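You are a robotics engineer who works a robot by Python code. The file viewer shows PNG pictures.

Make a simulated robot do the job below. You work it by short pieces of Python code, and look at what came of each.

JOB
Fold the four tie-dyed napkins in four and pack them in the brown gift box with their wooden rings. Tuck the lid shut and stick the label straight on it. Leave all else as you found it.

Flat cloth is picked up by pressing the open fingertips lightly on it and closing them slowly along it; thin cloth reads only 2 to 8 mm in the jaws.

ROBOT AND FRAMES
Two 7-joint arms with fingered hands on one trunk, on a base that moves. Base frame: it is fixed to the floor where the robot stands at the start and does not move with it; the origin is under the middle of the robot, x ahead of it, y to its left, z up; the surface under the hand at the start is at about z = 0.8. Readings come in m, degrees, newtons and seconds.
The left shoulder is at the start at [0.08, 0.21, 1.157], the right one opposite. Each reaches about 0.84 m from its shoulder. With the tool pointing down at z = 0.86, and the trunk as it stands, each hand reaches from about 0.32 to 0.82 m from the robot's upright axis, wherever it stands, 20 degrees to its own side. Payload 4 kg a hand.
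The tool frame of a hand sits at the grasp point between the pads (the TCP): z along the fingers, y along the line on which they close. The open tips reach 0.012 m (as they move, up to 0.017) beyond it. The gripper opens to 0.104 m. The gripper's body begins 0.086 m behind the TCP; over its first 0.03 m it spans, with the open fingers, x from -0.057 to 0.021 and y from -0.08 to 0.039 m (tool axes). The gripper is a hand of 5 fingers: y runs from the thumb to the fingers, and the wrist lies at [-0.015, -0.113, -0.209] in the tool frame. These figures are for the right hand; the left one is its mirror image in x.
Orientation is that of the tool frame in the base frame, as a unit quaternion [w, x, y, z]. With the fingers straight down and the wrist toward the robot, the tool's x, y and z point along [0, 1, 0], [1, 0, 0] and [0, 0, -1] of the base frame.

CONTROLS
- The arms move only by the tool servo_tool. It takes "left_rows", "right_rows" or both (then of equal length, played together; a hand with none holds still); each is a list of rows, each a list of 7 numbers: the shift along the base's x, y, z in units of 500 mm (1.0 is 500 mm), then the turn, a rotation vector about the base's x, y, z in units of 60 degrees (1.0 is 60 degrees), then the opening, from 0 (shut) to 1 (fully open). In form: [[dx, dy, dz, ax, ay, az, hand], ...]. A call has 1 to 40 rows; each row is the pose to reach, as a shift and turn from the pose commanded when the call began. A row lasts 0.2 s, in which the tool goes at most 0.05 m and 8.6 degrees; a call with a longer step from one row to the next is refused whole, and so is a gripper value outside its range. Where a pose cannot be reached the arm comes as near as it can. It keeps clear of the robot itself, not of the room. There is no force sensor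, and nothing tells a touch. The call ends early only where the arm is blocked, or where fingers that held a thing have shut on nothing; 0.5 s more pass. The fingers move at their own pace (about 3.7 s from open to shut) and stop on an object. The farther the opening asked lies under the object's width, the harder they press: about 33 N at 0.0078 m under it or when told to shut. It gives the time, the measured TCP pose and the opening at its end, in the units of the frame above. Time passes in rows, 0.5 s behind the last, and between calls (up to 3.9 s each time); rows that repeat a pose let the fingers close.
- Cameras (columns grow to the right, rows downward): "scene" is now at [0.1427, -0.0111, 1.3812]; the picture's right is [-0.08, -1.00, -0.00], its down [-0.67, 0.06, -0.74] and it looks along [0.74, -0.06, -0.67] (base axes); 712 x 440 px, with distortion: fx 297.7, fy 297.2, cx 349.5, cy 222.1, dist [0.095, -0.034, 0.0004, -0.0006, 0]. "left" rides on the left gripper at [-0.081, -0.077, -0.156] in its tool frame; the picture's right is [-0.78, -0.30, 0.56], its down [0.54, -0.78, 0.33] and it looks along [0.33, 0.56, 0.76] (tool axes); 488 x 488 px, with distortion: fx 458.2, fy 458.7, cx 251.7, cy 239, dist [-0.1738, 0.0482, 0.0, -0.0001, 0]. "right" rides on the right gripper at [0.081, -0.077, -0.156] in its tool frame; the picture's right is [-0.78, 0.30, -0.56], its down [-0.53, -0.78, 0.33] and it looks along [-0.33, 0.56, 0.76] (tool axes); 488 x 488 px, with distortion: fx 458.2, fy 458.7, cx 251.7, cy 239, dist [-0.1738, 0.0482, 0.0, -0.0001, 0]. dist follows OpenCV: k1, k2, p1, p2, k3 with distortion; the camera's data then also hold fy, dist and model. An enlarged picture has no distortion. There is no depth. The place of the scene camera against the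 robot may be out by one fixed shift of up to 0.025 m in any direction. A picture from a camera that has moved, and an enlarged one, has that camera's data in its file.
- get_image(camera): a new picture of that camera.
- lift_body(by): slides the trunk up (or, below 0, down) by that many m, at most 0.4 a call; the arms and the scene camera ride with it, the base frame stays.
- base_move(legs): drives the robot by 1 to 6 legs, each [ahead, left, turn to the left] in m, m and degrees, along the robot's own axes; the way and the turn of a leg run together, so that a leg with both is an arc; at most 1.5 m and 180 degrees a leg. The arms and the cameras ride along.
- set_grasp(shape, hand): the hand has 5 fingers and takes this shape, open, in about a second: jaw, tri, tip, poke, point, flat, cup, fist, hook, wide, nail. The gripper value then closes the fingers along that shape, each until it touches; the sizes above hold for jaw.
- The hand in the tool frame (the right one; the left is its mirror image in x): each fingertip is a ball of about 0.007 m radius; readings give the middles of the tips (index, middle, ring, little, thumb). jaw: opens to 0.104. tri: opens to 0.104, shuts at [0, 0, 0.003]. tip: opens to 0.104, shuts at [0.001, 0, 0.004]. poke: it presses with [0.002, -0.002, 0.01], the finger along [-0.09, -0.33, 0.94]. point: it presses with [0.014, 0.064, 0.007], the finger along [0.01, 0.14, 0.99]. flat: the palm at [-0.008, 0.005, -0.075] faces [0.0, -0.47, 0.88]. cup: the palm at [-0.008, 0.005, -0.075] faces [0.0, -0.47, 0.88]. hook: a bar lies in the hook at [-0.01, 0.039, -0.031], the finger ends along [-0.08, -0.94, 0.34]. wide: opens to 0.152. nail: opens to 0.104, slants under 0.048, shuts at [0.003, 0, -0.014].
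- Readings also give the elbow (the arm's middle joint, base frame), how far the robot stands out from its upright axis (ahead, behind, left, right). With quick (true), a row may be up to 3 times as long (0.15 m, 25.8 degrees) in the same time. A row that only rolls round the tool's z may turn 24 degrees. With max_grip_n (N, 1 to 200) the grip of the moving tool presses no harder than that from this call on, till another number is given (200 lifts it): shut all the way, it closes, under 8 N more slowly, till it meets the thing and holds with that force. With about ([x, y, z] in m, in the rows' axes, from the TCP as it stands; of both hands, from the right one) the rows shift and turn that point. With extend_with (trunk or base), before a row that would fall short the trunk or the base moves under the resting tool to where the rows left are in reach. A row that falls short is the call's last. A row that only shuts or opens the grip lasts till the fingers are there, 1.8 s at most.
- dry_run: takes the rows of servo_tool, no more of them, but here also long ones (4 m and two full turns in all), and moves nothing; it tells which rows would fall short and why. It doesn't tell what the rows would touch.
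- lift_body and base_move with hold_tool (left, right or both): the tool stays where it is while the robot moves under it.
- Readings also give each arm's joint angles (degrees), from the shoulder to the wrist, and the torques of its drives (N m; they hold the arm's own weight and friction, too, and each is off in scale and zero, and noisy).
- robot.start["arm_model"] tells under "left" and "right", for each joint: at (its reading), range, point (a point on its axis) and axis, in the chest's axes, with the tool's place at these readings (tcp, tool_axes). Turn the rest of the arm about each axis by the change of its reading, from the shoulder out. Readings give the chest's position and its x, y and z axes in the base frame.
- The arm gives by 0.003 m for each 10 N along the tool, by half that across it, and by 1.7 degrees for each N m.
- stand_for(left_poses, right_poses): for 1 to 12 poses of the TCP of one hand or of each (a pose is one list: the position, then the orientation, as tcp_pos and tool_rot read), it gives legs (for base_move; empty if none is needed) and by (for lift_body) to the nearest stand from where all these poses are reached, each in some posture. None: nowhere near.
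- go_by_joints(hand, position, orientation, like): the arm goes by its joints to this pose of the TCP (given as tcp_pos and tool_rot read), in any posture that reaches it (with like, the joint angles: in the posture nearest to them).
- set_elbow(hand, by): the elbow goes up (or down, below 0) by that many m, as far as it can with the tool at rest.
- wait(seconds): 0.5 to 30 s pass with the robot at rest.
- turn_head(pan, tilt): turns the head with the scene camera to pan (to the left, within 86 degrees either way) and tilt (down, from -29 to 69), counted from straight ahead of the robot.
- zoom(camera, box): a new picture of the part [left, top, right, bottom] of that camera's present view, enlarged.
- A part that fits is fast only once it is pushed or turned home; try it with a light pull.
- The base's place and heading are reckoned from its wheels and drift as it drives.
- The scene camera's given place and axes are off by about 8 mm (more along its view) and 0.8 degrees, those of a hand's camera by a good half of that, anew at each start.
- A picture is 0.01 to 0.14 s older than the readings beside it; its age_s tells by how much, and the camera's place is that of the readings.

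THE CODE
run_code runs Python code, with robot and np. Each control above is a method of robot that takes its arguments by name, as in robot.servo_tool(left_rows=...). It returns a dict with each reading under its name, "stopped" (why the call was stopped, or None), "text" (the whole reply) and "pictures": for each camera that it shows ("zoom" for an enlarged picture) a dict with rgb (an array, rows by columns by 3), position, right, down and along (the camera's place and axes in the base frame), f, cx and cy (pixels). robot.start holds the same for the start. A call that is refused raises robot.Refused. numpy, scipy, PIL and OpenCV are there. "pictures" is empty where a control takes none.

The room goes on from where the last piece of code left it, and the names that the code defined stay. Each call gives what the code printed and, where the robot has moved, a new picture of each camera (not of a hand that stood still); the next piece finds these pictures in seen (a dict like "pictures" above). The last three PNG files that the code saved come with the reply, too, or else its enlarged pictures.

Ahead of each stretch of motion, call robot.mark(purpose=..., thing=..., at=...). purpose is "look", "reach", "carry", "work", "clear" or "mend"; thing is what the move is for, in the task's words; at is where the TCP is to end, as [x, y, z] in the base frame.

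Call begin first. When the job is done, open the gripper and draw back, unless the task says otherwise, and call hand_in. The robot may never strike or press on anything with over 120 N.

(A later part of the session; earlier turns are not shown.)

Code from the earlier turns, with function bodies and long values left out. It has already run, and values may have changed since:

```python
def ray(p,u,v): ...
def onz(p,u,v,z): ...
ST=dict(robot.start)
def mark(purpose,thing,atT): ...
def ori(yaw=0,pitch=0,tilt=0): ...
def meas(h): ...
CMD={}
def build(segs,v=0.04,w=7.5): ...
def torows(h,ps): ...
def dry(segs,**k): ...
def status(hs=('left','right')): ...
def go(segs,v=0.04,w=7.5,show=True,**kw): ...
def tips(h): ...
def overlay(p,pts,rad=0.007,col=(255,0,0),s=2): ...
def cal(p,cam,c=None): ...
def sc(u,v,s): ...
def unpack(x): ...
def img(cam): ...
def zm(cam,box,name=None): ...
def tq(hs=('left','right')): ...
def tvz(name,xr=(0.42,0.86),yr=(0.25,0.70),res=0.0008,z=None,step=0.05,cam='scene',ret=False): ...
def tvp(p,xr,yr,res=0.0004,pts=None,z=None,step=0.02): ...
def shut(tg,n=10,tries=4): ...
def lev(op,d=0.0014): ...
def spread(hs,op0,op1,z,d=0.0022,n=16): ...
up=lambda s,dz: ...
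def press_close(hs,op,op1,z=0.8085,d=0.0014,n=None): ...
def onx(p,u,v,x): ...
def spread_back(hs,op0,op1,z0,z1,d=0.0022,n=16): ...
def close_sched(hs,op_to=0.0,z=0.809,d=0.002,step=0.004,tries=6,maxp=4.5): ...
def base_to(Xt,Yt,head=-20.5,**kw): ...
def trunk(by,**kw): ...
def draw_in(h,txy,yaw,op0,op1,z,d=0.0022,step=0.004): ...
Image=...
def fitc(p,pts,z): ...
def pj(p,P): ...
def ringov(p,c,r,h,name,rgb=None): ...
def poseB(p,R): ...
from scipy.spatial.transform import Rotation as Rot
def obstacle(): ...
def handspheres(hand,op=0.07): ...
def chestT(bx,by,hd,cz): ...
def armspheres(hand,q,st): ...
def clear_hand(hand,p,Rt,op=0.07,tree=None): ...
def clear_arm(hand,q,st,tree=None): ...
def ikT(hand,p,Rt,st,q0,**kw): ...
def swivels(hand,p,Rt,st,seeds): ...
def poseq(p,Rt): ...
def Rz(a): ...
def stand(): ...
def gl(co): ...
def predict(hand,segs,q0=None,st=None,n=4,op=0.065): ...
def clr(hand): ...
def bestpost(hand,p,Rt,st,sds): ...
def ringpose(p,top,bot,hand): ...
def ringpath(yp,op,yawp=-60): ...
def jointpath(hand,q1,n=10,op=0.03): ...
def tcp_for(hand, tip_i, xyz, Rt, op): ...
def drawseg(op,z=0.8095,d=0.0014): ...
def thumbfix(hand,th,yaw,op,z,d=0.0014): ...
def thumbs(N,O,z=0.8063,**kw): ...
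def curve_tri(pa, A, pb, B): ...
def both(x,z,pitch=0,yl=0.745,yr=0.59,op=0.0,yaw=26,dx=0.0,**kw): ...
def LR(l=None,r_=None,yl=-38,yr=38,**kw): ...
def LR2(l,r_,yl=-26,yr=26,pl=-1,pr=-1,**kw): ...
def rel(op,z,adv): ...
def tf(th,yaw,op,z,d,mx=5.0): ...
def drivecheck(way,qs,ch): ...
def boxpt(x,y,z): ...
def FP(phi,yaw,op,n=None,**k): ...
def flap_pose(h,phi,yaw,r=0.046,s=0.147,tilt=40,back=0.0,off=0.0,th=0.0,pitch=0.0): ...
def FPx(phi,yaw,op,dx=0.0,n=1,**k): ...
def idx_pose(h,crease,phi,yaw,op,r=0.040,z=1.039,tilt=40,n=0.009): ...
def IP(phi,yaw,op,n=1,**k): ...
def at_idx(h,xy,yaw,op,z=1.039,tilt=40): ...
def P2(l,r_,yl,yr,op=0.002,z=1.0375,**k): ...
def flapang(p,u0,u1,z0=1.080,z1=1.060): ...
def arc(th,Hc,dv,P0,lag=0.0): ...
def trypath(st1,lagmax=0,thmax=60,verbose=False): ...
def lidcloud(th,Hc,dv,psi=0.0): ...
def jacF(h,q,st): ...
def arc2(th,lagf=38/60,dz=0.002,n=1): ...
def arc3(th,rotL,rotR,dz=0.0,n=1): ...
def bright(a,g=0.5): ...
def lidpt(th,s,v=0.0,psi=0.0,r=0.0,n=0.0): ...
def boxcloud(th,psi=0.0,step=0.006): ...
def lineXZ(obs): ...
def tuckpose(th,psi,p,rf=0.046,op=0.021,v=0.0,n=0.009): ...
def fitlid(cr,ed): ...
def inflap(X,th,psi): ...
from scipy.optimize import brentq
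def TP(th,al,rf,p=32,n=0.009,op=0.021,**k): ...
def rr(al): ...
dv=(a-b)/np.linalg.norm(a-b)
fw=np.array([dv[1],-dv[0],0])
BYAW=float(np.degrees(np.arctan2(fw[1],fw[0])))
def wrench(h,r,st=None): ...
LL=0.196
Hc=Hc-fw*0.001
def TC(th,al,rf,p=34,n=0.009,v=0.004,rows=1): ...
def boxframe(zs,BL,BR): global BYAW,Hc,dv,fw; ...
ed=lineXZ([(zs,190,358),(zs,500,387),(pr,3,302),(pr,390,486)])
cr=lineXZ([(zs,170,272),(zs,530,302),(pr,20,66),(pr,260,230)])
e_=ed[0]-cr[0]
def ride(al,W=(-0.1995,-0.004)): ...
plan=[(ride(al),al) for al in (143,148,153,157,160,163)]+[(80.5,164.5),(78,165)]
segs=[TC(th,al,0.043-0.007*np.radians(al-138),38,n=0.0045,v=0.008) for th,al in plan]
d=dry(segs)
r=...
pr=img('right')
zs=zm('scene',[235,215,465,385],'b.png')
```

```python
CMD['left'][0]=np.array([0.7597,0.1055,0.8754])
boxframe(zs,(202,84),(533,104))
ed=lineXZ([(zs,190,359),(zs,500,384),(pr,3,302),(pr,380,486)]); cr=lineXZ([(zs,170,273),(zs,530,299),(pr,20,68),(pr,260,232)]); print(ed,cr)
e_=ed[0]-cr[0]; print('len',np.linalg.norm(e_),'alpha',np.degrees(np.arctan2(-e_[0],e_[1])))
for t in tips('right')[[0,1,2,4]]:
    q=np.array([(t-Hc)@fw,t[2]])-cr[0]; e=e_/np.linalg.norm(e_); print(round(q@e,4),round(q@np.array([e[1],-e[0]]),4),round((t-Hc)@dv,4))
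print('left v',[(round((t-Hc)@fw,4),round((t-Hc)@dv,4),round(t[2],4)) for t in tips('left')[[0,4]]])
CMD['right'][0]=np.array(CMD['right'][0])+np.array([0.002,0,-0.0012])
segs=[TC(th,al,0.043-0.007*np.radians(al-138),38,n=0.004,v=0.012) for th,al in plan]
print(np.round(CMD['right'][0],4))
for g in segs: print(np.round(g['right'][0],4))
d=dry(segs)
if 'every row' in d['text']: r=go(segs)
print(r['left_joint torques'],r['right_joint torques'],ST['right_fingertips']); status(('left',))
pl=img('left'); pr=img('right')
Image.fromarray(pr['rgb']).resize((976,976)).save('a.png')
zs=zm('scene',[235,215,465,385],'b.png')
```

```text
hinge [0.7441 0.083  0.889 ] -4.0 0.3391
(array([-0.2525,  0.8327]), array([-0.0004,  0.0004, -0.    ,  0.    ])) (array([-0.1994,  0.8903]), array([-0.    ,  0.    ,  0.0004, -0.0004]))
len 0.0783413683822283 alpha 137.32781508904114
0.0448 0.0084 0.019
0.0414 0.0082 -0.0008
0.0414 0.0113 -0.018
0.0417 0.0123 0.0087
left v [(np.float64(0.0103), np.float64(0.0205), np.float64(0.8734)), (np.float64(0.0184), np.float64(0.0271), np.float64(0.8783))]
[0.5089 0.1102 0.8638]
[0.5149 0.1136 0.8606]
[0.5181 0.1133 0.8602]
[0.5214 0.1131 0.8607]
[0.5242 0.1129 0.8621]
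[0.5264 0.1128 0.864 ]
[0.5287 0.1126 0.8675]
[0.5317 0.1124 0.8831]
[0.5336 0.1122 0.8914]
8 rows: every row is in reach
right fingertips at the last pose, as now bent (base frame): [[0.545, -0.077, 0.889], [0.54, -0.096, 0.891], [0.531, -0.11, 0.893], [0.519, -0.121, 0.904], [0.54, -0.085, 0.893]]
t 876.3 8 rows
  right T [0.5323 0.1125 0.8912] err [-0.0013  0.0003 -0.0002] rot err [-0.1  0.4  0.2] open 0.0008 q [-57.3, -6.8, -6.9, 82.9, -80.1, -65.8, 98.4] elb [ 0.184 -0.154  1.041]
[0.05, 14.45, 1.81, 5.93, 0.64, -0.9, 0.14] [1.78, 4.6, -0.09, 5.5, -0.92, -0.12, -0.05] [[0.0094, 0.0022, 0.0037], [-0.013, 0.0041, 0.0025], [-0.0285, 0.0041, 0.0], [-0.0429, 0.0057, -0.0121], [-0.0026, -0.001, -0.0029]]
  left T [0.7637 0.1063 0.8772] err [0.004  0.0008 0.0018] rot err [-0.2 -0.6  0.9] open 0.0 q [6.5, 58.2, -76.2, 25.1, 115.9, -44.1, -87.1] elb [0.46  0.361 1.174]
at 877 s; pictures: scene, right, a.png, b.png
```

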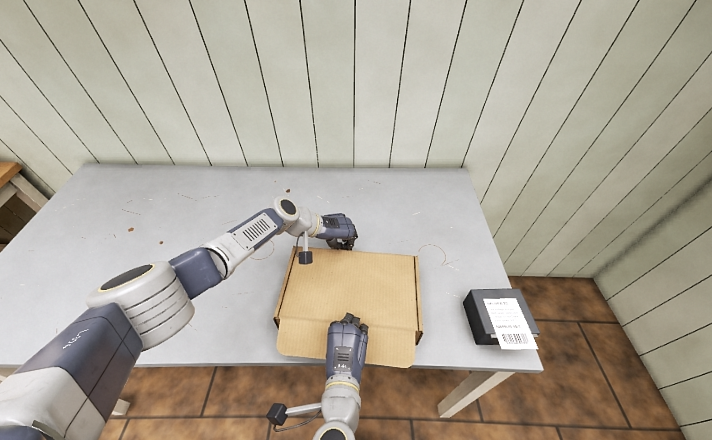

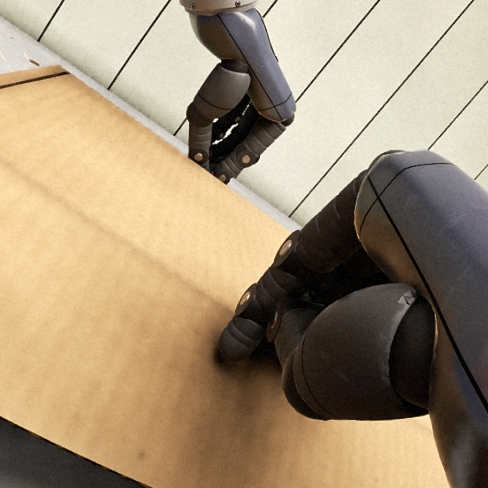

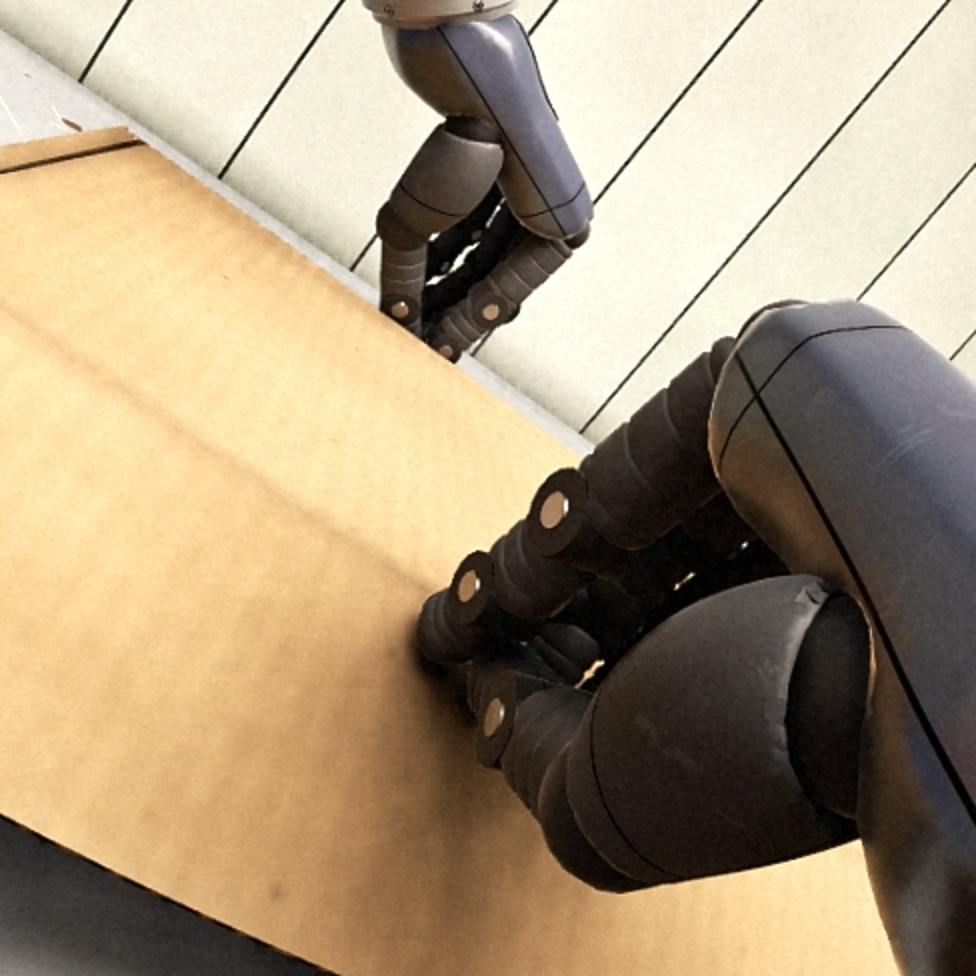

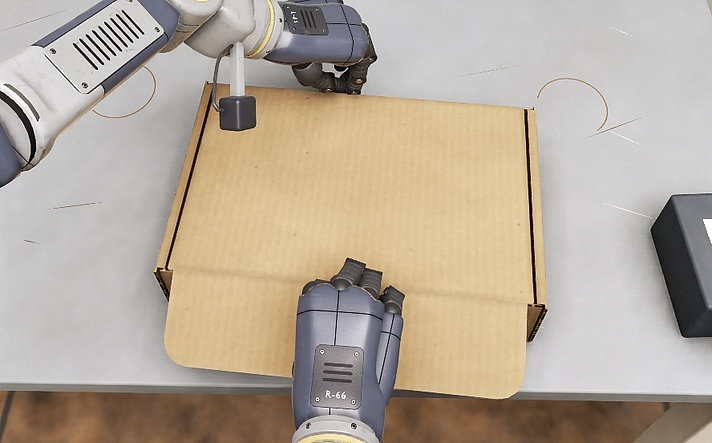

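```python
mark('mend','tuck flap: take it by its free edge',[0.455,0.112,0.89])
def HP(x,z,p,op,v=0.012,**k):
    P=Hc+fw*x+dv*v; return dict(right=([P[0],P[1],z],ori(BYAW,-p,0),op),**k)
segs=[HP(-0.226,0.915,40,0.006,n=2),HP(-0.27,0.922,48,0.014,n=2),HP(-0.295,0.90,58,0.02,n=2)]
d=dry(segs)
if 'every row' in d['text']: r=go(segs,max_grip_n=25)
print(r['left_joint torques'],r['right_joint torques'],ST['right_fingertips']); status(('left',))
pl=img('left'); pr=img('right')
Image.fromarray(pr['rgb']).resize((976,976)).save('a.png')
zs=zm('scene',[235,215,465,385],'b.png')
```

```text
6 rows: every row is in reach
right fingertips at the last pose, as now bent (base frame): [[0.46, -0.045, 0.894], [0.461, -0.065, 0.902], [0.453, -0.077, 0.903], [0.439, -0.087, 0.911], [0.46, -0.055, 0.92]]
t 879.0 6 rows
  right T [0.4518 0.1146 0.8992] err [ 0.0011 -0.001  -0.0008] rot err [ 0.   0.3 -0. ] open 0.0199 q [-65.4, -6.5, -20.3, 67.7, -96.4, -93.0, 118.3] elb [ 0.196 -0.157  1.04 ]
[0.65, 16.17, 2.16, 4.13, 0.63, 0.16, 0.0] [0.88, 3.27, -1.01, 5.4, -1.22, -0.53, 0.05] [[0.0062, 0.017, 0.0036], [-0.0108, 0.0166, 0.0042], [-0.028, 0.0173, 0.0], [-0.0417, 0.0189, -0.0118], [-0.0004, -0.0182, 0.003]]
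  left T [0.7613 0.1054 0.8764] err [ 0.0016 -0.0001  0.001 ] rot err [-0.2 -0.3  0.6] open 0.0 q [6.5, 58.1, -76.4, 25.4, 115.8, -44.2, -87.0] elb [0.459 0.362 1.174]
at 879 s; pictures: scene, right, a.png, b.png
```

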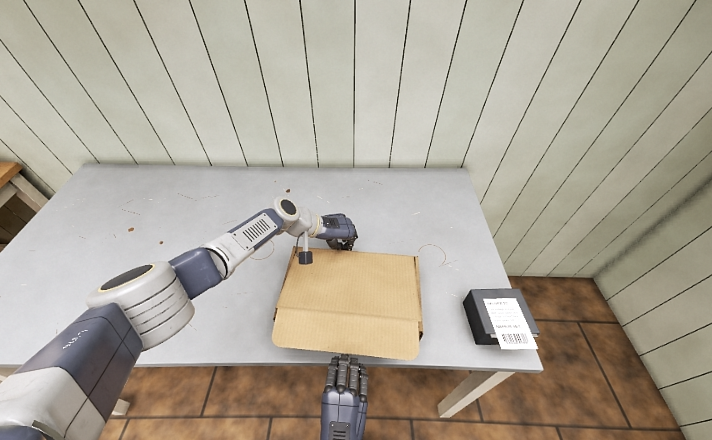

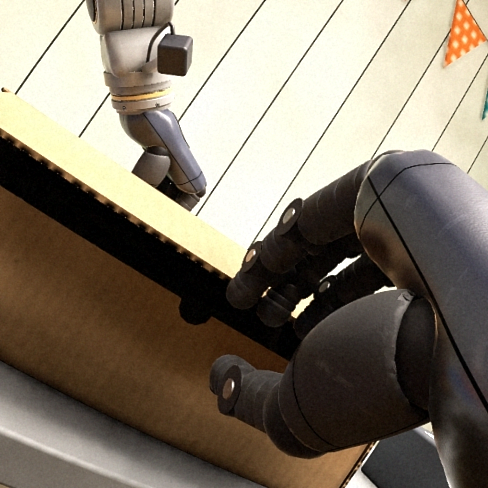

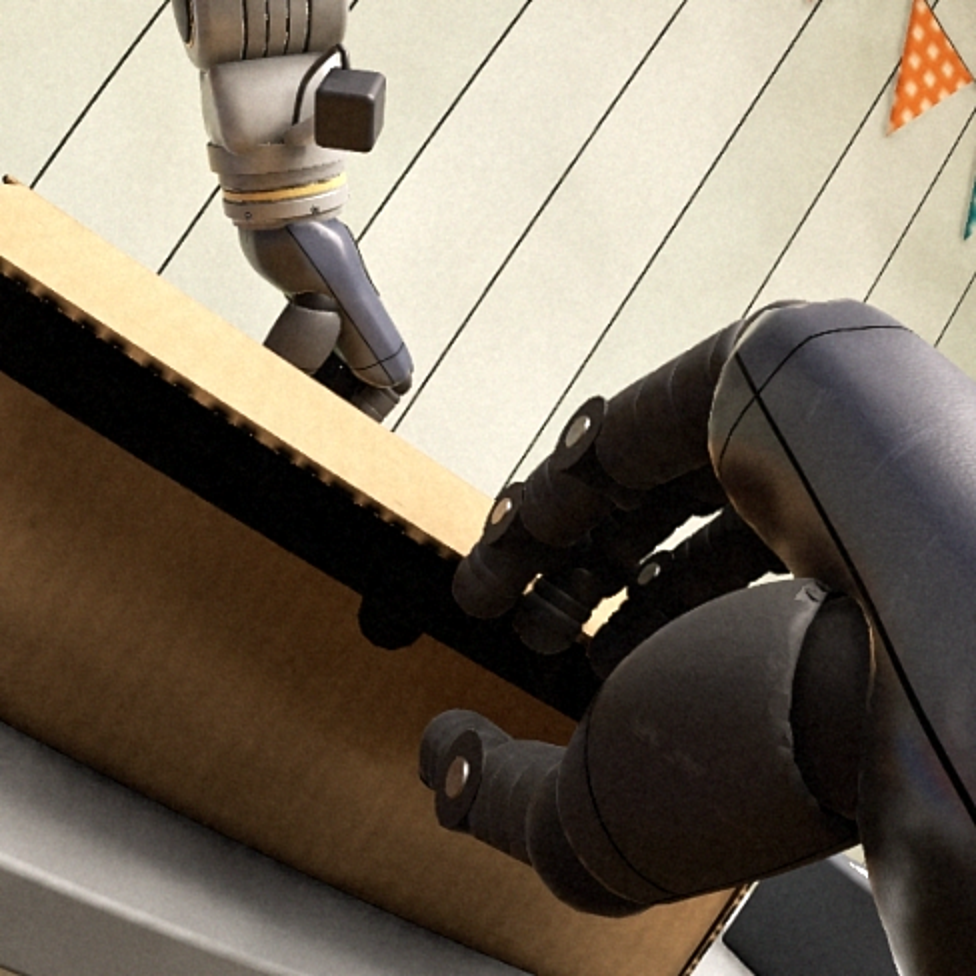

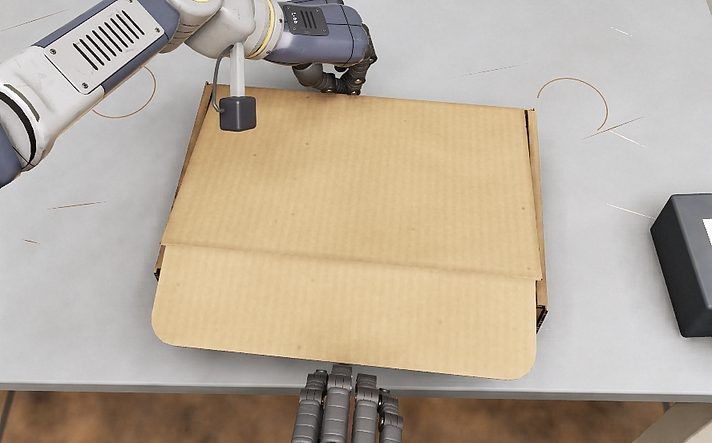

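```python
boxframe(zs,(206,82),(536,110))
ed=lineXZ([(zs,180,346),(zs,510,379),(pr,5,131),(pr,225,277)]); cr=lineXZ([(zs,165,244),(zs,535,279),(pr,15,94),(pr,240,246)]); print(ed,cr)
e_=ed[0]-cr[0]; print('len',np.linalg.norm(e_),'alpha',np.degrees(np.arctan2(-e_[0],e_[1])),'theta',np.degrees(np.arctan2(-cr[0][0],cr[0][1]-0.889)),'L',np.hypot(cr[0][0],cr[0][1]-0.889))
print('edge radius',np.hypot(ed[0][0],ed[0][1]-0.889))
print('front wall top',lineXZ([(pr,5,187),(pr,160,283),(pr,280,353)]) if False else '')
fb=[onz(pr,*uv,0.8012) for uv in ((3,361),(140,436),(250,482))]; print('front bottom',[round((X-Hc)@fw,4) for X in fb])
xw=np.mean([(X-Hc)@fw for X in fb])
def onfw(p,u,v,x):
    o,d=ray(p,u,v); return o+d*(x-(o-Hc)@fw)/(d@fw)
print('front wall top z',[np.round([(onfw(pr,*uv,xw)-Hc)@dv,onfw(pr,*uv,xw)[2]],4) for uv in ((5,190),(178,296),(213,315),(280,355),(193,324))])
print('left v',[(round((t-Hc)@fw,4),round((t-Hc)@dv,4),round(t[2],4)) for t in tips('left')[[0,4]]])
```

```text
hinge [0.7422 0.0801 0.889 ] -5.69 0.3379
(array([-0.2664,  0.9114]), array([ 0.0009, -0.0009, -0.0003,  0.0003])) (array([-0.1916,  0.928 ]), array([ 0.0006, -0.0006,  0.0001, -0.0001]))
len 0.07661984077247881 alpha 102.51258580145559 theta 78.49467645760025 L 0.19552892369161143
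edge radius 0.2673400830403103
front wall top 
front bottom [np.float64(-0.2038), np.float64(-0.2097), np.float64(-0.2054)]
front wall top z [array([0.1251, 0.8833]), array([0.0161, 0.8844]), array([-0.0078,  0.8855]), array([-0.0592,  0.8853]), array([-0.0006,  0.875 ])]
left v [(np.float64(0.0117), np.float64(0.0212), np.float64(0.8728)), (np.float64(0.0181), np.float64(0.0313), np.float64(0.8753))]
at 879 s; pictures: none, as the robot has not moved
```

```python
LL=0.195; TL=0.076
def GR(th,psi,p,nt,back=0.0,v=0.012,rows=1,s=None):
    """thumb on the flap's edge (its centre nt off the mid-plane), fingers on the outer face"""
    lag=np.radians(th+psi-p); s=s or max(0.0162,(0.009-nt)/np.cos(lag)); nt=0.009-s*np.cos(lag)
    dn=max(0,abs(nt)-0.002); rt=TL+np.sqrt(max(0.007**2-dn**2,0))+back
    T_=lidpt(th,LL,v,psi,rt,nt); Rm=ori(BYAW,-p,0); op=s-0.015
    return dict(right=(T_-Rm@np.array([0,-s/2,0.003]),Rm,op),n=rows)
planG=[(78.5,24,58,-0.007),(73,27,55,-0.007),(67,29,52,-0.007),(62,31,48,-0.006),(57,33,44,-0.004),(57,40,48,-0.003),(57,48,53,-0.002),(57,56,58,-0.0015),(57,64,62,-0.001),(57,72,66,-0.001),(57,80,68,-0.001),(57,88,70,0.001)]
segsG=[GR(*g) for g in planG]
for g,s in zip(planG,segsG): print(g,np.round(s['right'][0],4),round(s['right'][2],4))
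d=dry([GR(78.5,24,58,-0.007,back=0.012,rows=2)]+segsG)
print(np.round(CMD['right'][0],4))
```

```text
(78.5, 24, 58, -0.007) [0.4795 0.1183 0.9146] 0.0074
(73, 27, 55, -0.007) [0.4838 0.1179 0.9361] 0.0076
(67, 29, 52, -0.007) [0.4899 0.1173 0.9604] 0.0072
(62, 31, 48, -0.006) [0.496  0.1166 0.9802] 0.0062
(57, 33, 44, -0.004) [0.503  0.116  0.9999] 0.0037
(57, 40, 48, -0.003) [0.503  0.116  0.9909] 0.0033
(57, 48, 53, -0.002) [0.5044 0.1158 0.9807] 0.0029
(57, 56, 58, -0.0015) [0.5075 0.1155 0.9707] 0.0033
(57, 64, 62, -0.001) [0.5123 0.115  0.9616] 0.0044
(57, 72, 66, -0.001) [0.5188 0.1144 0.9535] 0.007
(57, 80, 68, -0.001) [0.5275 0.1135 0.9479] 0.0129
(57, 88, 70, 0.001) [0.5349 0.1128 0.9433] 0.0159
14 rows: every row is in reach
right fingertips at the last pose, as now bent (base frame): [[0.552, -0.082, 0.957], [0.545, -0.097, 0.957], [0.534, -0.11, 0.959], [0.518, -0.118, 0.965], [0.538, -0.081, 0.925]]
[0.4507 0.1155 0.9   ]
at 879 s; pictures: scene
```

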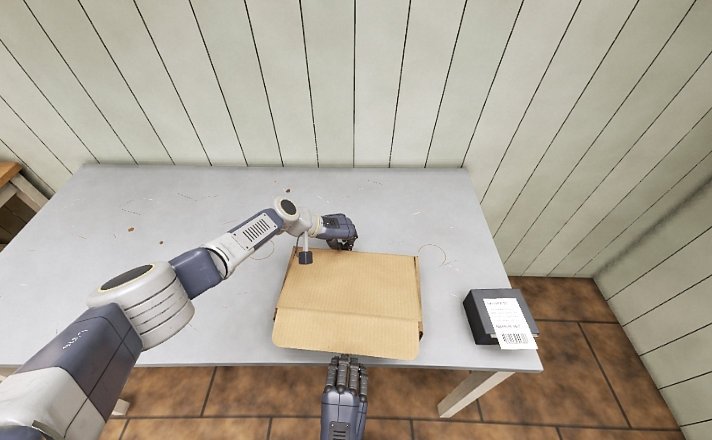

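```python
def G2(th,psi,lag,back=0.0,lead=None,rows=1):
    g=GR(th,psi,th+psi-lag,0,back=back,s=0.024,rows=rows)
    lead=0.005*np.clip((psi-24)/30,0,1) if lead is None else lead
    g['right']=(g['right'][0]+fw*lead,g['right'][1],0.009); return g
mark('work','tuck flap: raise the lid by its edge',list(G2(57,34,53)['right'][0]))
segs=[G2(78.5,24,48,back=0.012,rows=3),G2(78.5,24,48,rows=2),G2(76,26,48),G2(73,28,48),G2(69,30,48),G2(65,31,49),G2(61,33,51),G2(57,35,54)]
d=dry(segs)
if 'every row' in d['text']: r=go(segs,max_grip_n=200)
print(r['left_joint torques'],r['right_joint torques'],ST['right_fingertips']); status(('left',))
pl=img('left'); pr=img('right')
Image.fromarray(bright(pr['rgb'],0.7)).resize((976,976)).save('a.png')
zs=zm('scene',[235,215,465,385],'b.png')
```

```text
11 rows: every row is in reach
right fingertips at the last pose, as now bent (base frame): [[0.534, -0.073, 1.003], [0.526, -0.088, 1.004], [0.517, -0.102, 1.007], [0.505, -0.112, 1.017], [0.506, -0.066, 0.983]]
t 881.6 11 rows
  right T [0.5078 0.1149 0.9977] err [-0.0006 -0.0005  0.0007] rot err [-0.2  0.2  0. ] open 0.0082 q [-56.9, -6.9, -13.2, 103.1, -74.6, -78.0, 79.7] elb [ 0.185 -0.156  1.041]
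[-0.59, 12.94, 1.23, 6.49, 0.66, -1.73, 0.25] [2.57, 5.0, 0.81, 4.64, -1.18, 0.46, 0.03] [[0.0053, 0.0109, 0.0039], [-0.0112, 0.0124, 0.0041], [-0.0283, 0.0124, -0.0001], [-0.0416, 0.014, -0.0125], [-0.0005, -0.0127, 0.0028]]
  left T [0.7643 0.1061 0.8771] err [0.0046 0.0006 0.0017] rot err [-0.1 -0.6  1. ] open 0.0 q [6.3, 58.2, -76.2, 24.8, 115.9, -44.0, -87.2] elb [0.46  0.361 1.174]
at 882 s; pictures: scene, right, left, a.png, b.png
```

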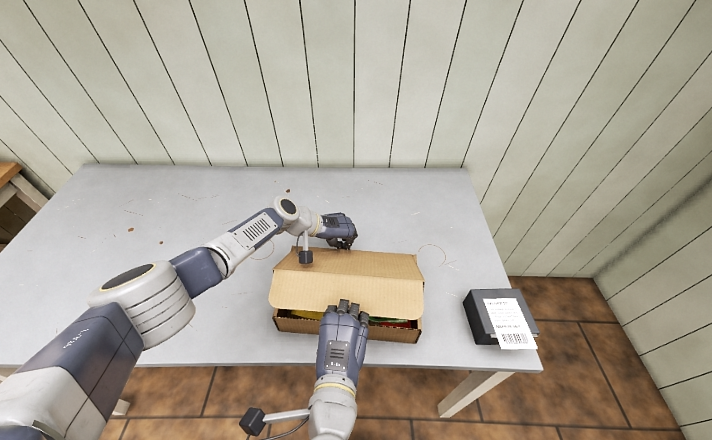

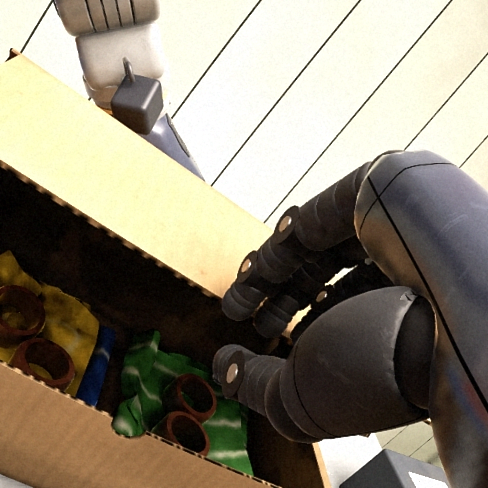

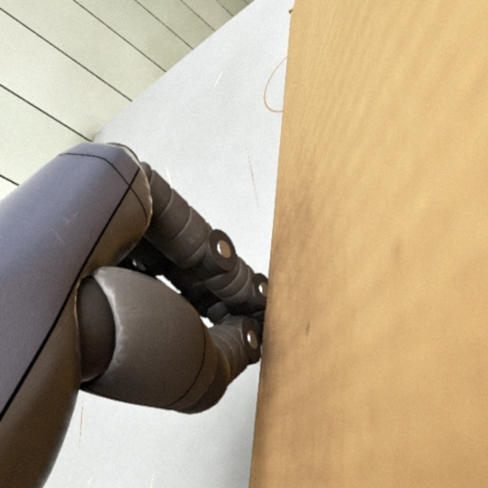

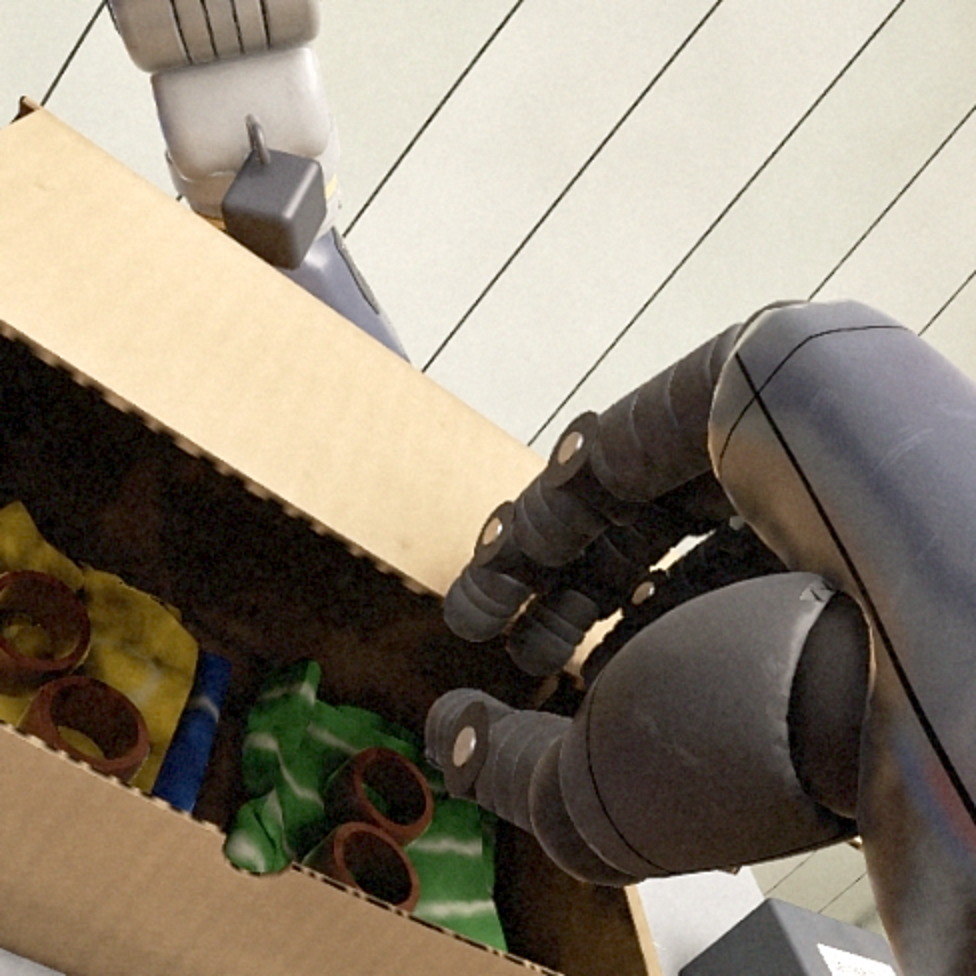

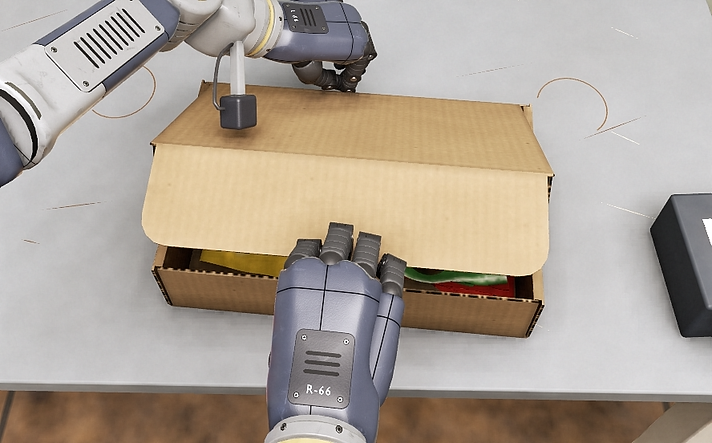

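```python
boxframe(zs,(202,81),(532,104))
ed=lineXZ([(zs,170,246),(zs,520,275),(pr,5,164),(pr,215,296)]); cr=lineXZ([(zs,158,145),(zs,548,175),(pr,22,54),(pr,260,221)]); print(ed,cr)
e_=ed[0]-cr[0]; print('len',np.linalg.norm(e_),'alpha',np.degrees(np.arctan2(-e_[0],e_[1])),'theta',np.degrees(np.arctan2(-cr[0][0],cr[0][1]-0.889)),'L',np.hypot(cr[0][0],cr[0][1]-0.889))
for t in tips('right')[[0,1,2,4]]:
    q=np.array([(t-Hc)@fw,t[2]])-ed[0]; e=e_/np.linalg.norm(e_); print('from edge: r',round(q@e,4),'n',round(q@np.array([e[1],-e[0]]),4),'v',round((t-Hc)@dv,4))
z1=zm('right',[150,230,310,390]); Image.fromarray(bright(z1['rgb'],0.5)).resize((900,900)).save('a.png')
```

```text
hinge [0.7464 0.0835 0.889 ] -4.67 0.3387
(array([-0.2238,  0.9952]), array([-0.0002,  0.0002,  0.    , -0.    ])) (array([-0.1503,  1.0143]), array([-0.0004,  0.0004,  0.0002, -0.0002]))
len 0.07594116143436314 alpha 104.56691421001808 theta 50.1831819446823 L 0.1956787673714243
from edge: r 0.0038 n 0.0073 v 0.017
from edge: r 0.0026 n 0.0078 v 0.0005
from edge: r 0.0045 n 0.0118 v -0.0165
from edge: r 0.026 n -0.001 v 0.0115
at 882 s; pictures: a.png
```

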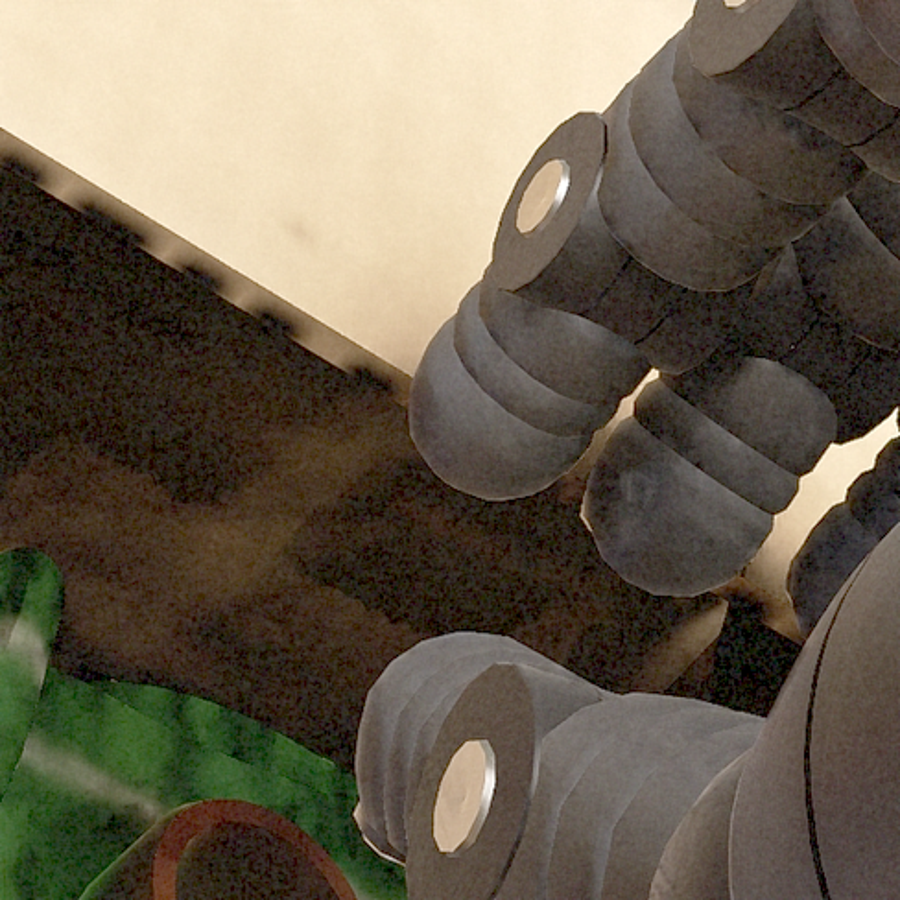

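```python
def FE(th,psi,p,rf,n=0.0078,v=0.009):
    c=lidpt(th,LL,v,psi,rf,n); Rm=ori(BYAW0,-p,0)
    return c-Rm@np.array([-0.0025,0.012,0.004]),Rm
BYAW0=-5.69
off=np.array(CMD['right'][0])-FE(50.2,54.4,38,0.079)[0]; print('offset',np.round(off,4),np.round(Rot.from_matrix(CMD['right'][1]@ori(BYAW0,-38,0).T).as_rotvec(degrees=True),1))
def FS(th,psi,p,rf,rows=1,op=0.009,**k):
    P,Rm=FE(th,psi,p,rf,**k); return dict(right=(P+off,Rm,op),n=rows)
segs=[FS(52,57,42,0.079),FS(54,61,48,0.079),FS(55.5,66,54,0.0785),FS(56.5,72,61,0.078),FS(57,78,67,0.0775),FS(57,84,70,0.077)]
for g in segs: print(np.round(g['right'][0],4))
mark('work','tuck flap: fold in past square',list(segs[-1]['right'][0]))
d=dry(segs)
if 'every row' in d['text']: r=go(segs)
print(r['left_joint torques'],r['right_joint torques'],ST['right_fingertips']); status(('left',))
pl=img('left'); pr=img('right')
Image.fromarray(bright(pr['rgb'],0.7)).resize((976,976)).save('a.png')
zs=zm('scene',[235,215,465,385],'b.png')
```

```text
offset [ 0.0004  0.0007 -0.0002] [-0. -0.  0.]
[0.5061 0.1156 0.9854]
[0.5049 0.1157 0.9708]
[0.5066 0.1155 0.9575]
[0.5107 0.1152 0.9454]
[0.5163 0.1147 0.9362]
[0.5226 0.1142 0.9301]
6 rows: every row is in reach
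right fingertips at the last pose, as now bent (base frame): [[0.539, -0.075, 0.938], [0.532, -0.09, 0.939], [0.521, -0.104, 0.941], [0.506, -0.112, 0.947], [0.528, -0.076, 0.916]]
t 883.3 6 rows
  right T [0.5224 0.1128 0.9308] err [-0.0002 -0.0014  0.0007] rot err [-0.2 -0.1 -0.2] open 0.0076 q [-58.9, -1.1, -12.7, 59.2, -111.4, -89.1, 123.8] elb [ 0.202 -0.131  1.037]
[-0.66, 13.24, 1.18, 6.37, 0.78, -1.06, 0.16] [1.64, 5.33, -0.43, 5.04, -0.74, 0.06, 0.05] [[0.0053, 0.0109, 0.0039], [-0.0111, 0.0115, 0.0041], [-0.0283, 0.0124, -0.0001], [-0.0416, 0.014, -0.0125], [-0.0005, -0.0127, 0.0028]]
  left T [0.7637 0.107  0.8772] err [0.004  0.0015 0.0018] rot err [-0.2 -0.6  0.9] open 0.0 q [6.5, 58.2, -76.2, 25.1, 115.9, -44.1, -87.1] elb [0.459 0.362 1.174]
at 883 s; pictures: scene, right, a.png, b.png
```

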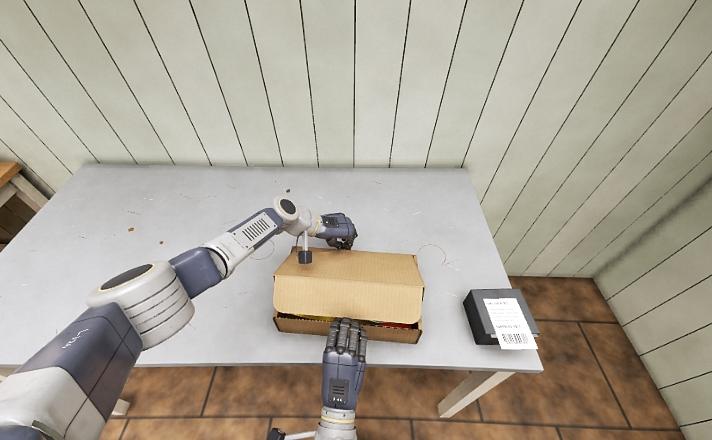

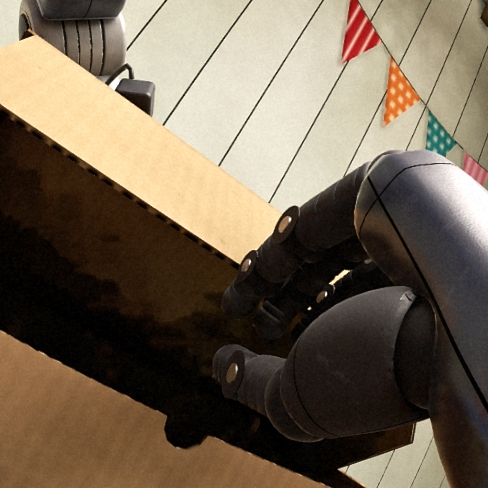

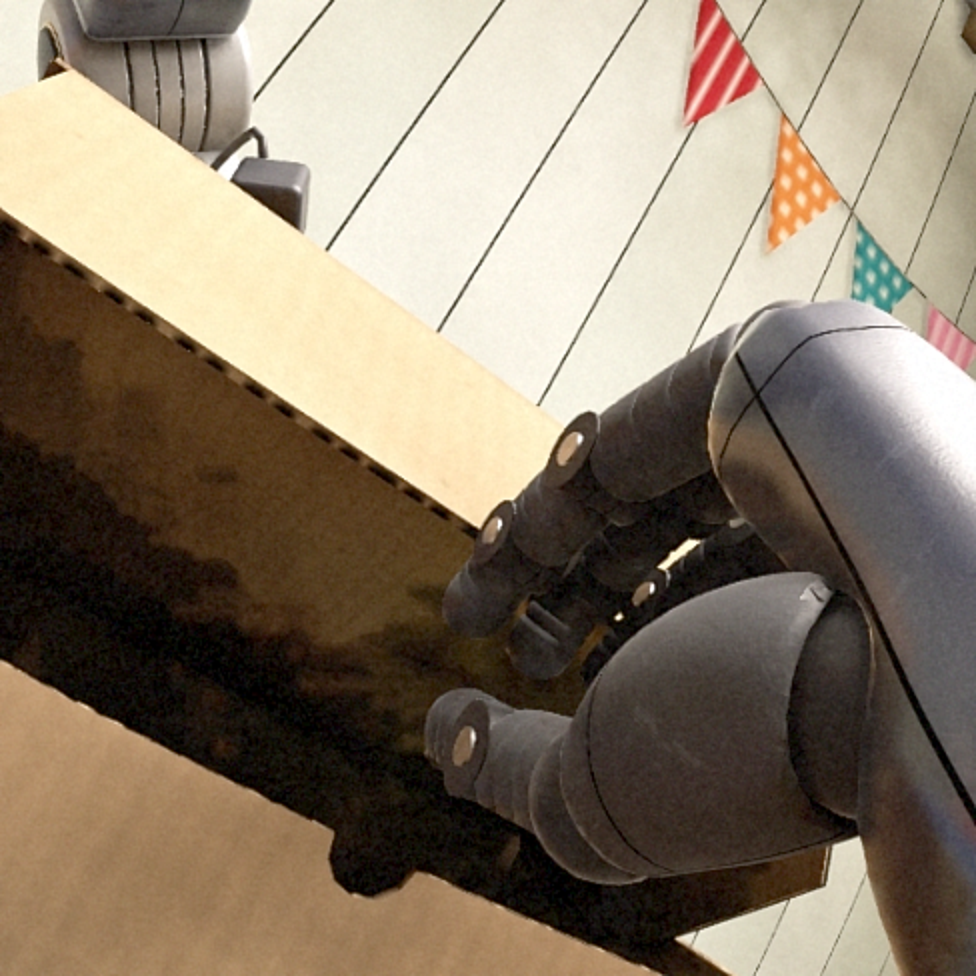

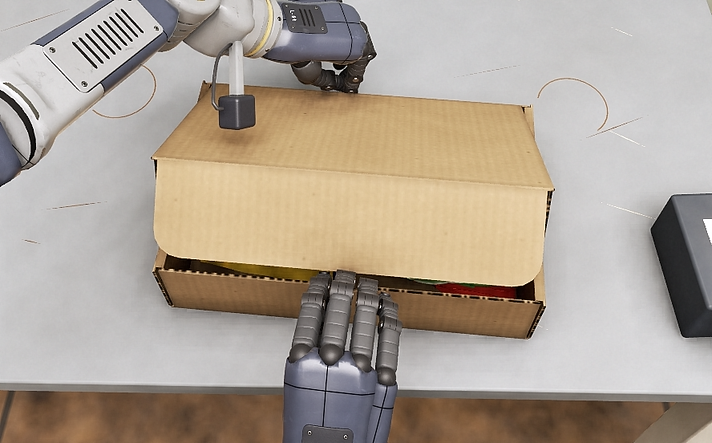

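```python
boxframe(zs,(203,81),(533,105))
def measure(edp,crp):
    global ed,cr,e_
    ed=lineXZ(edp); cr=lineXZ(crp); print(ed,cr)
    e_=ed[0]-cr[0]; al=np.degrees(np.arctan2(-e_[0],e_[1])); th=np.degrees(np.arctan2(-cr[0][0],cr[0][1]-0.889))
    print('len %.4f alpha %.1f theta %.1f psi %.1f L %.4f'%(np.linalg.norm(e_),al,th,al-th,np.hypot(cr[0][0],cr[0][1]-0.889)))
    for t in tips('right')[[0,1,2,4]]:
        q=np.array([(t-Hc)@fw,t[2]])-ed[0]; e=e_/np.linalg.norm(e_); print('from edge: r',round(q@e,4),'n',round(q@np.array([e[1],-e[0]]),4),'v',round((t-Hc)@dv,4),'| x,z',np.round([(t-Hc)@fw,t[2]],4))
    P,Rm=meas('right')[:2]; E=Hc+fw*ed[0][0]+dv*((P-Hc)@dv); E[2]=ed[0][1]; print('edge in tool frame',np.round(Rm.T@(E-P),4))
measure([(zs,180,257),(zs,510,286),(pr,5,109),(pr,232,263)],[(zs,160,159),(zs,545,189),(pr,38,37),(pr,270,203)])
z1=zm('right',[170,200,330,360]); Image.fromarray(bright(z1['rgb'],0.5)).resize((900,900)).save('a.png')
z2=zm('scene',[315,300,375,360],'b.png')
```

```text
hinge [0.7458 0.0829 0.889 ] -4.86 0.3385
(array([-0.214 ,  0.9527]), array([-0.0003,  0.0003, -0.0002,  0.0002])) (array([-0.1569,  1.0052]), array([ 0.0001, -0.0001,  0.0008, -0.0008]))
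len 0.0776 alpha 132.6 theta 53.5 psi 79.1 L 0.1952
from edge: r 0.0115 n -0.007 v 0.016 | x,z [-0.2177  0.9397]
from edge: r 0.0111 n -0.0067 v -0.0004 | x,z [-0.2176  0.9403]
from edge: r 0.0124 n -0.0023 v -0.0175 | x,z [-0.2216  0.9426]
from edge: r 0.033 n -0.0169 v 0.0103 | x,z [-0.2269  0.9179]
edge in tool frame [0.0001 0.0244 0.0031]
at 883 s; pictures: a.png, b.png
```

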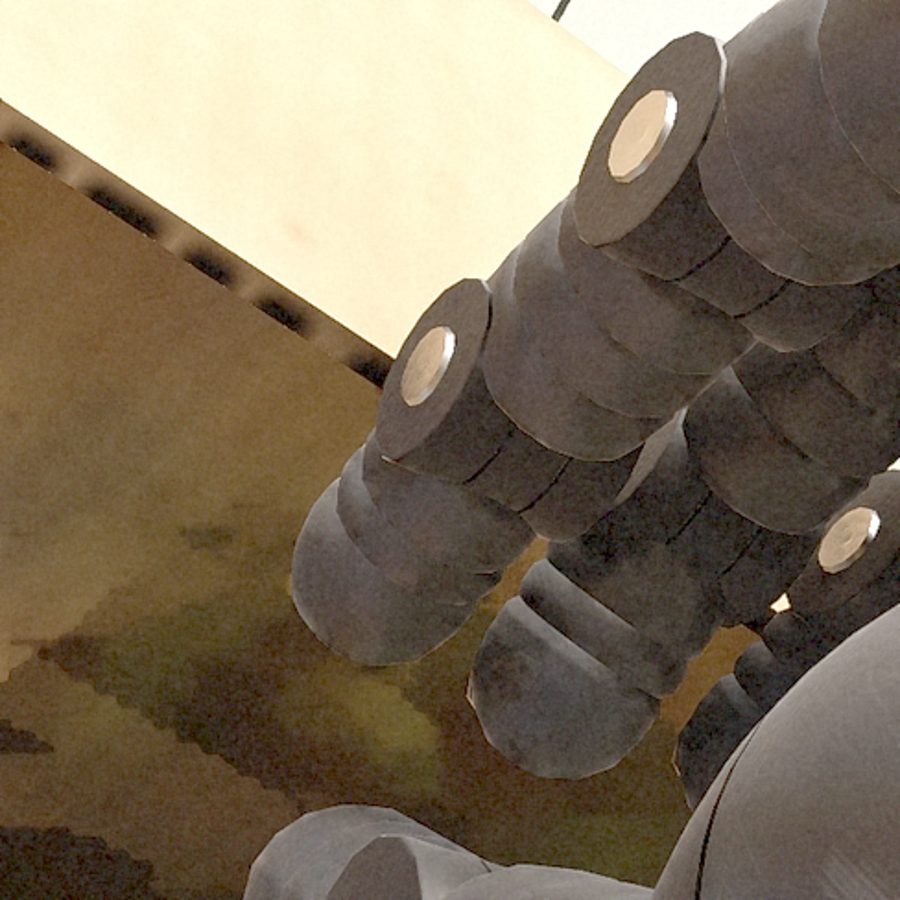

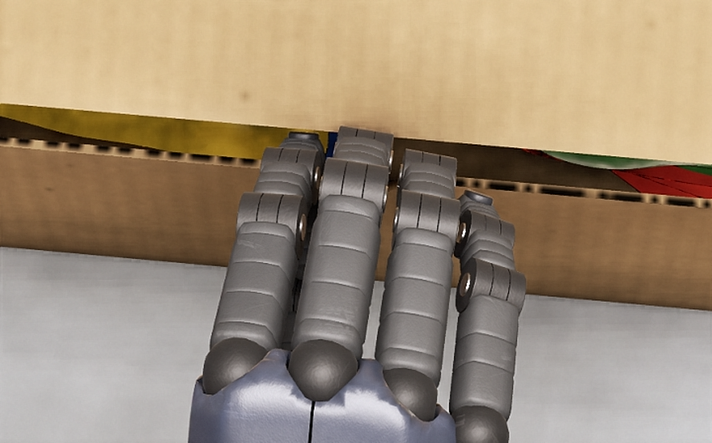

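```python
P,Rm=meas('right')[:2]
def ontoolx(p,u,v,x):
    o,d=ray(p,u,v); X=o+d*(x-(o-P)@Rm[:,0])/(d@Rm[:,0]); return np.round(Rm.T@(X-P),4)
print('index DIP hub',ontoolx(z1,428*488/900,366*488/900,0.0145),'PIP hub',ontoolx(z1,642*488/900,136*488/900,0.016))
print('DIP rim',ontoolx(z1,385*488/900,455*488/900,0.0145),ontoolx(z1,480*488/900,281*488/900,0.0145))
print('PIP rim',ontoolx(z1,590*488/900,243*488/900,0.016),ontoolx(z1,705*488/900,34*488/900,0.016))
# silhouettes seen from the scene camera: how far each knuckle stands out
for nm,uv,x in (('idx DIP',(288,148),0.006),('mid DIP',(366,127),-0.011),('ring DIP',(432,152),-0.028),('idx PIP',(275,193),0.006),('mid PIP',(354,160),-0.011),('ring PIP',(428,192),-0.028),('idx MCP',(236,340),0.009),('mid MCP',(324,338),-0.011)):
    o,d=ray(z2,*uv); ot=Rm.T@(o-P); dt=Rm.T@d; n=np.array([-dt[2],dt[1]]); n/=np.linalg.norm(n); n*=np.sign(n[1])
    print(nm,'support dir (y,z)',np.round(n,2),'value',round(n@ot[1:],4))
fb=[onz(zs,*uv,0.8012) for uv in ((170,307),(528,338))]; print('front bottom',[round((X-Hc)@fw,4) for X in fb])
print('front wall top',lineXZ([(pr,5,334),(pr,150,407),(pr,300,477),(zs,200,272),(zs,280,279),(zs,480,297)]))
```

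```text
index DIP hub [ 0.0145  0.0205 -0.0072] PIP hub [ 0.016   0.0306 -0.03  ]
DIP rim [ 0.0145  0.0133 -0.0057] [ 0.0145  0.0269 -0.0105]
PIP rim [ 0.016   0.0224 -0.0279] [ 0.016   0.0379 -0.0338]
idx DIP support dir (y,z) [0.67 0.75] value 0.013
mid DIP support dir (y,z) [0.67 0.74] value 0.0207
ring DIP support dir (y,z) [0.67 0.74] value 0.0159
idx PIP support dir (y,z) [0.65 0.76] value 0.0007
mid PIP support dir (y,z) [0.66 0.75] value 0.0116
ring PIP support dir (y,z) [0.66 0.75] value 0.0052
idx MCP support dir (y,z) [0.61 0.79] value -0.0381
mid MCP support dir (y,z) [0.61 0.79] value -0.0352
front bottom [np.float64(-0.2008), np.float64(-0.1999)]
front wall top (array([-0.1968,  0.8826]), array([ 0.0001, -0.0005,  0.0004, -0.0002, -0.0002,  0.0004]))
at 883 s; pictures: none, as the robot has not moved
```

```python
status()
import inspect
a=img('scene'); b=img('right')
```

```text
left T [0.7637 0.107  0.8772] err [0.004  0.0015 0.0018] rot err [-0.2 -0.6  0.9] open 0.0 q [6.5, 58.2, -76.2, 25.1, 115.9, -44.1, -87.1] elb [0.459 0.362 1.174]
  right T [0.5224 0.1128 0.9308] err [-0.0002 -0.0014  0.0007] rot err [-0.2 -0.1 -0.2] open 0.0076 q [-58.9, -1.1, -12.7, 59.2, -111.4, -89.1, 123.8] elb [ 0.202 -0.131  1.037]
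at 883 s; pictures: none, as the robot has not moved
```

```python
from PIL import Image
print(type(a), a.keys() if isinstance(a,dict) else None)
Image.fromarray(a['rgb']).save('/tmp/s.png'); Image.fromarray(b['rgb']).save('/tmp/r.png')
zs=zm('scene',[235,150,465,385],'/tmp/z.png')
import dis
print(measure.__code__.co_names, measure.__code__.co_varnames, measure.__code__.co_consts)
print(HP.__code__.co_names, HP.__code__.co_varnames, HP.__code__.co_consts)
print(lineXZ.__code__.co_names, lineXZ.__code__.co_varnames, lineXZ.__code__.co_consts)
```

```text
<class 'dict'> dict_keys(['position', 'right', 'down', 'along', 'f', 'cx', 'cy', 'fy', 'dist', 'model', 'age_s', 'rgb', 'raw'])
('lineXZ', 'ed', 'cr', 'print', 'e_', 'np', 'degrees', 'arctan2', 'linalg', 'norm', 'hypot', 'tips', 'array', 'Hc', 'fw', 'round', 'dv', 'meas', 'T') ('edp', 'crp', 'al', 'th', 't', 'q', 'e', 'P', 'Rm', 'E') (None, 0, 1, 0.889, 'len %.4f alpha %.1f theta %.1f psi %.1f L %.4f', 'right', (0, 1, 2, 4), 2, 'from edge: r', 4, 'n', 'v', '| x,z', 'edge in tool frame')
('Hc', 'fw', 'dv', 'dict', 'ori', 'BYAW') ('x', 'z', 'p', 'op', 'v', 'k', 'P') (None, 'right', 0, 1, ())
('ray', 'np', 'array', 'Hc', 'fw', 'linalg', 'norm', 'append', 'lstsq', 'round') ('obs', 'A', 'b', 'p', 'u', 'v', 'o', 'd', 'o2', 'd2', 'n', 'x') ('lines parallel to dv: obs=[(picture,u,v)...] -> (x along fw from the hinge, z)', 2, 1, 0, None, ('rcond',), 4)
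at 883 s; pictures: s.png, r.png, z.png
```

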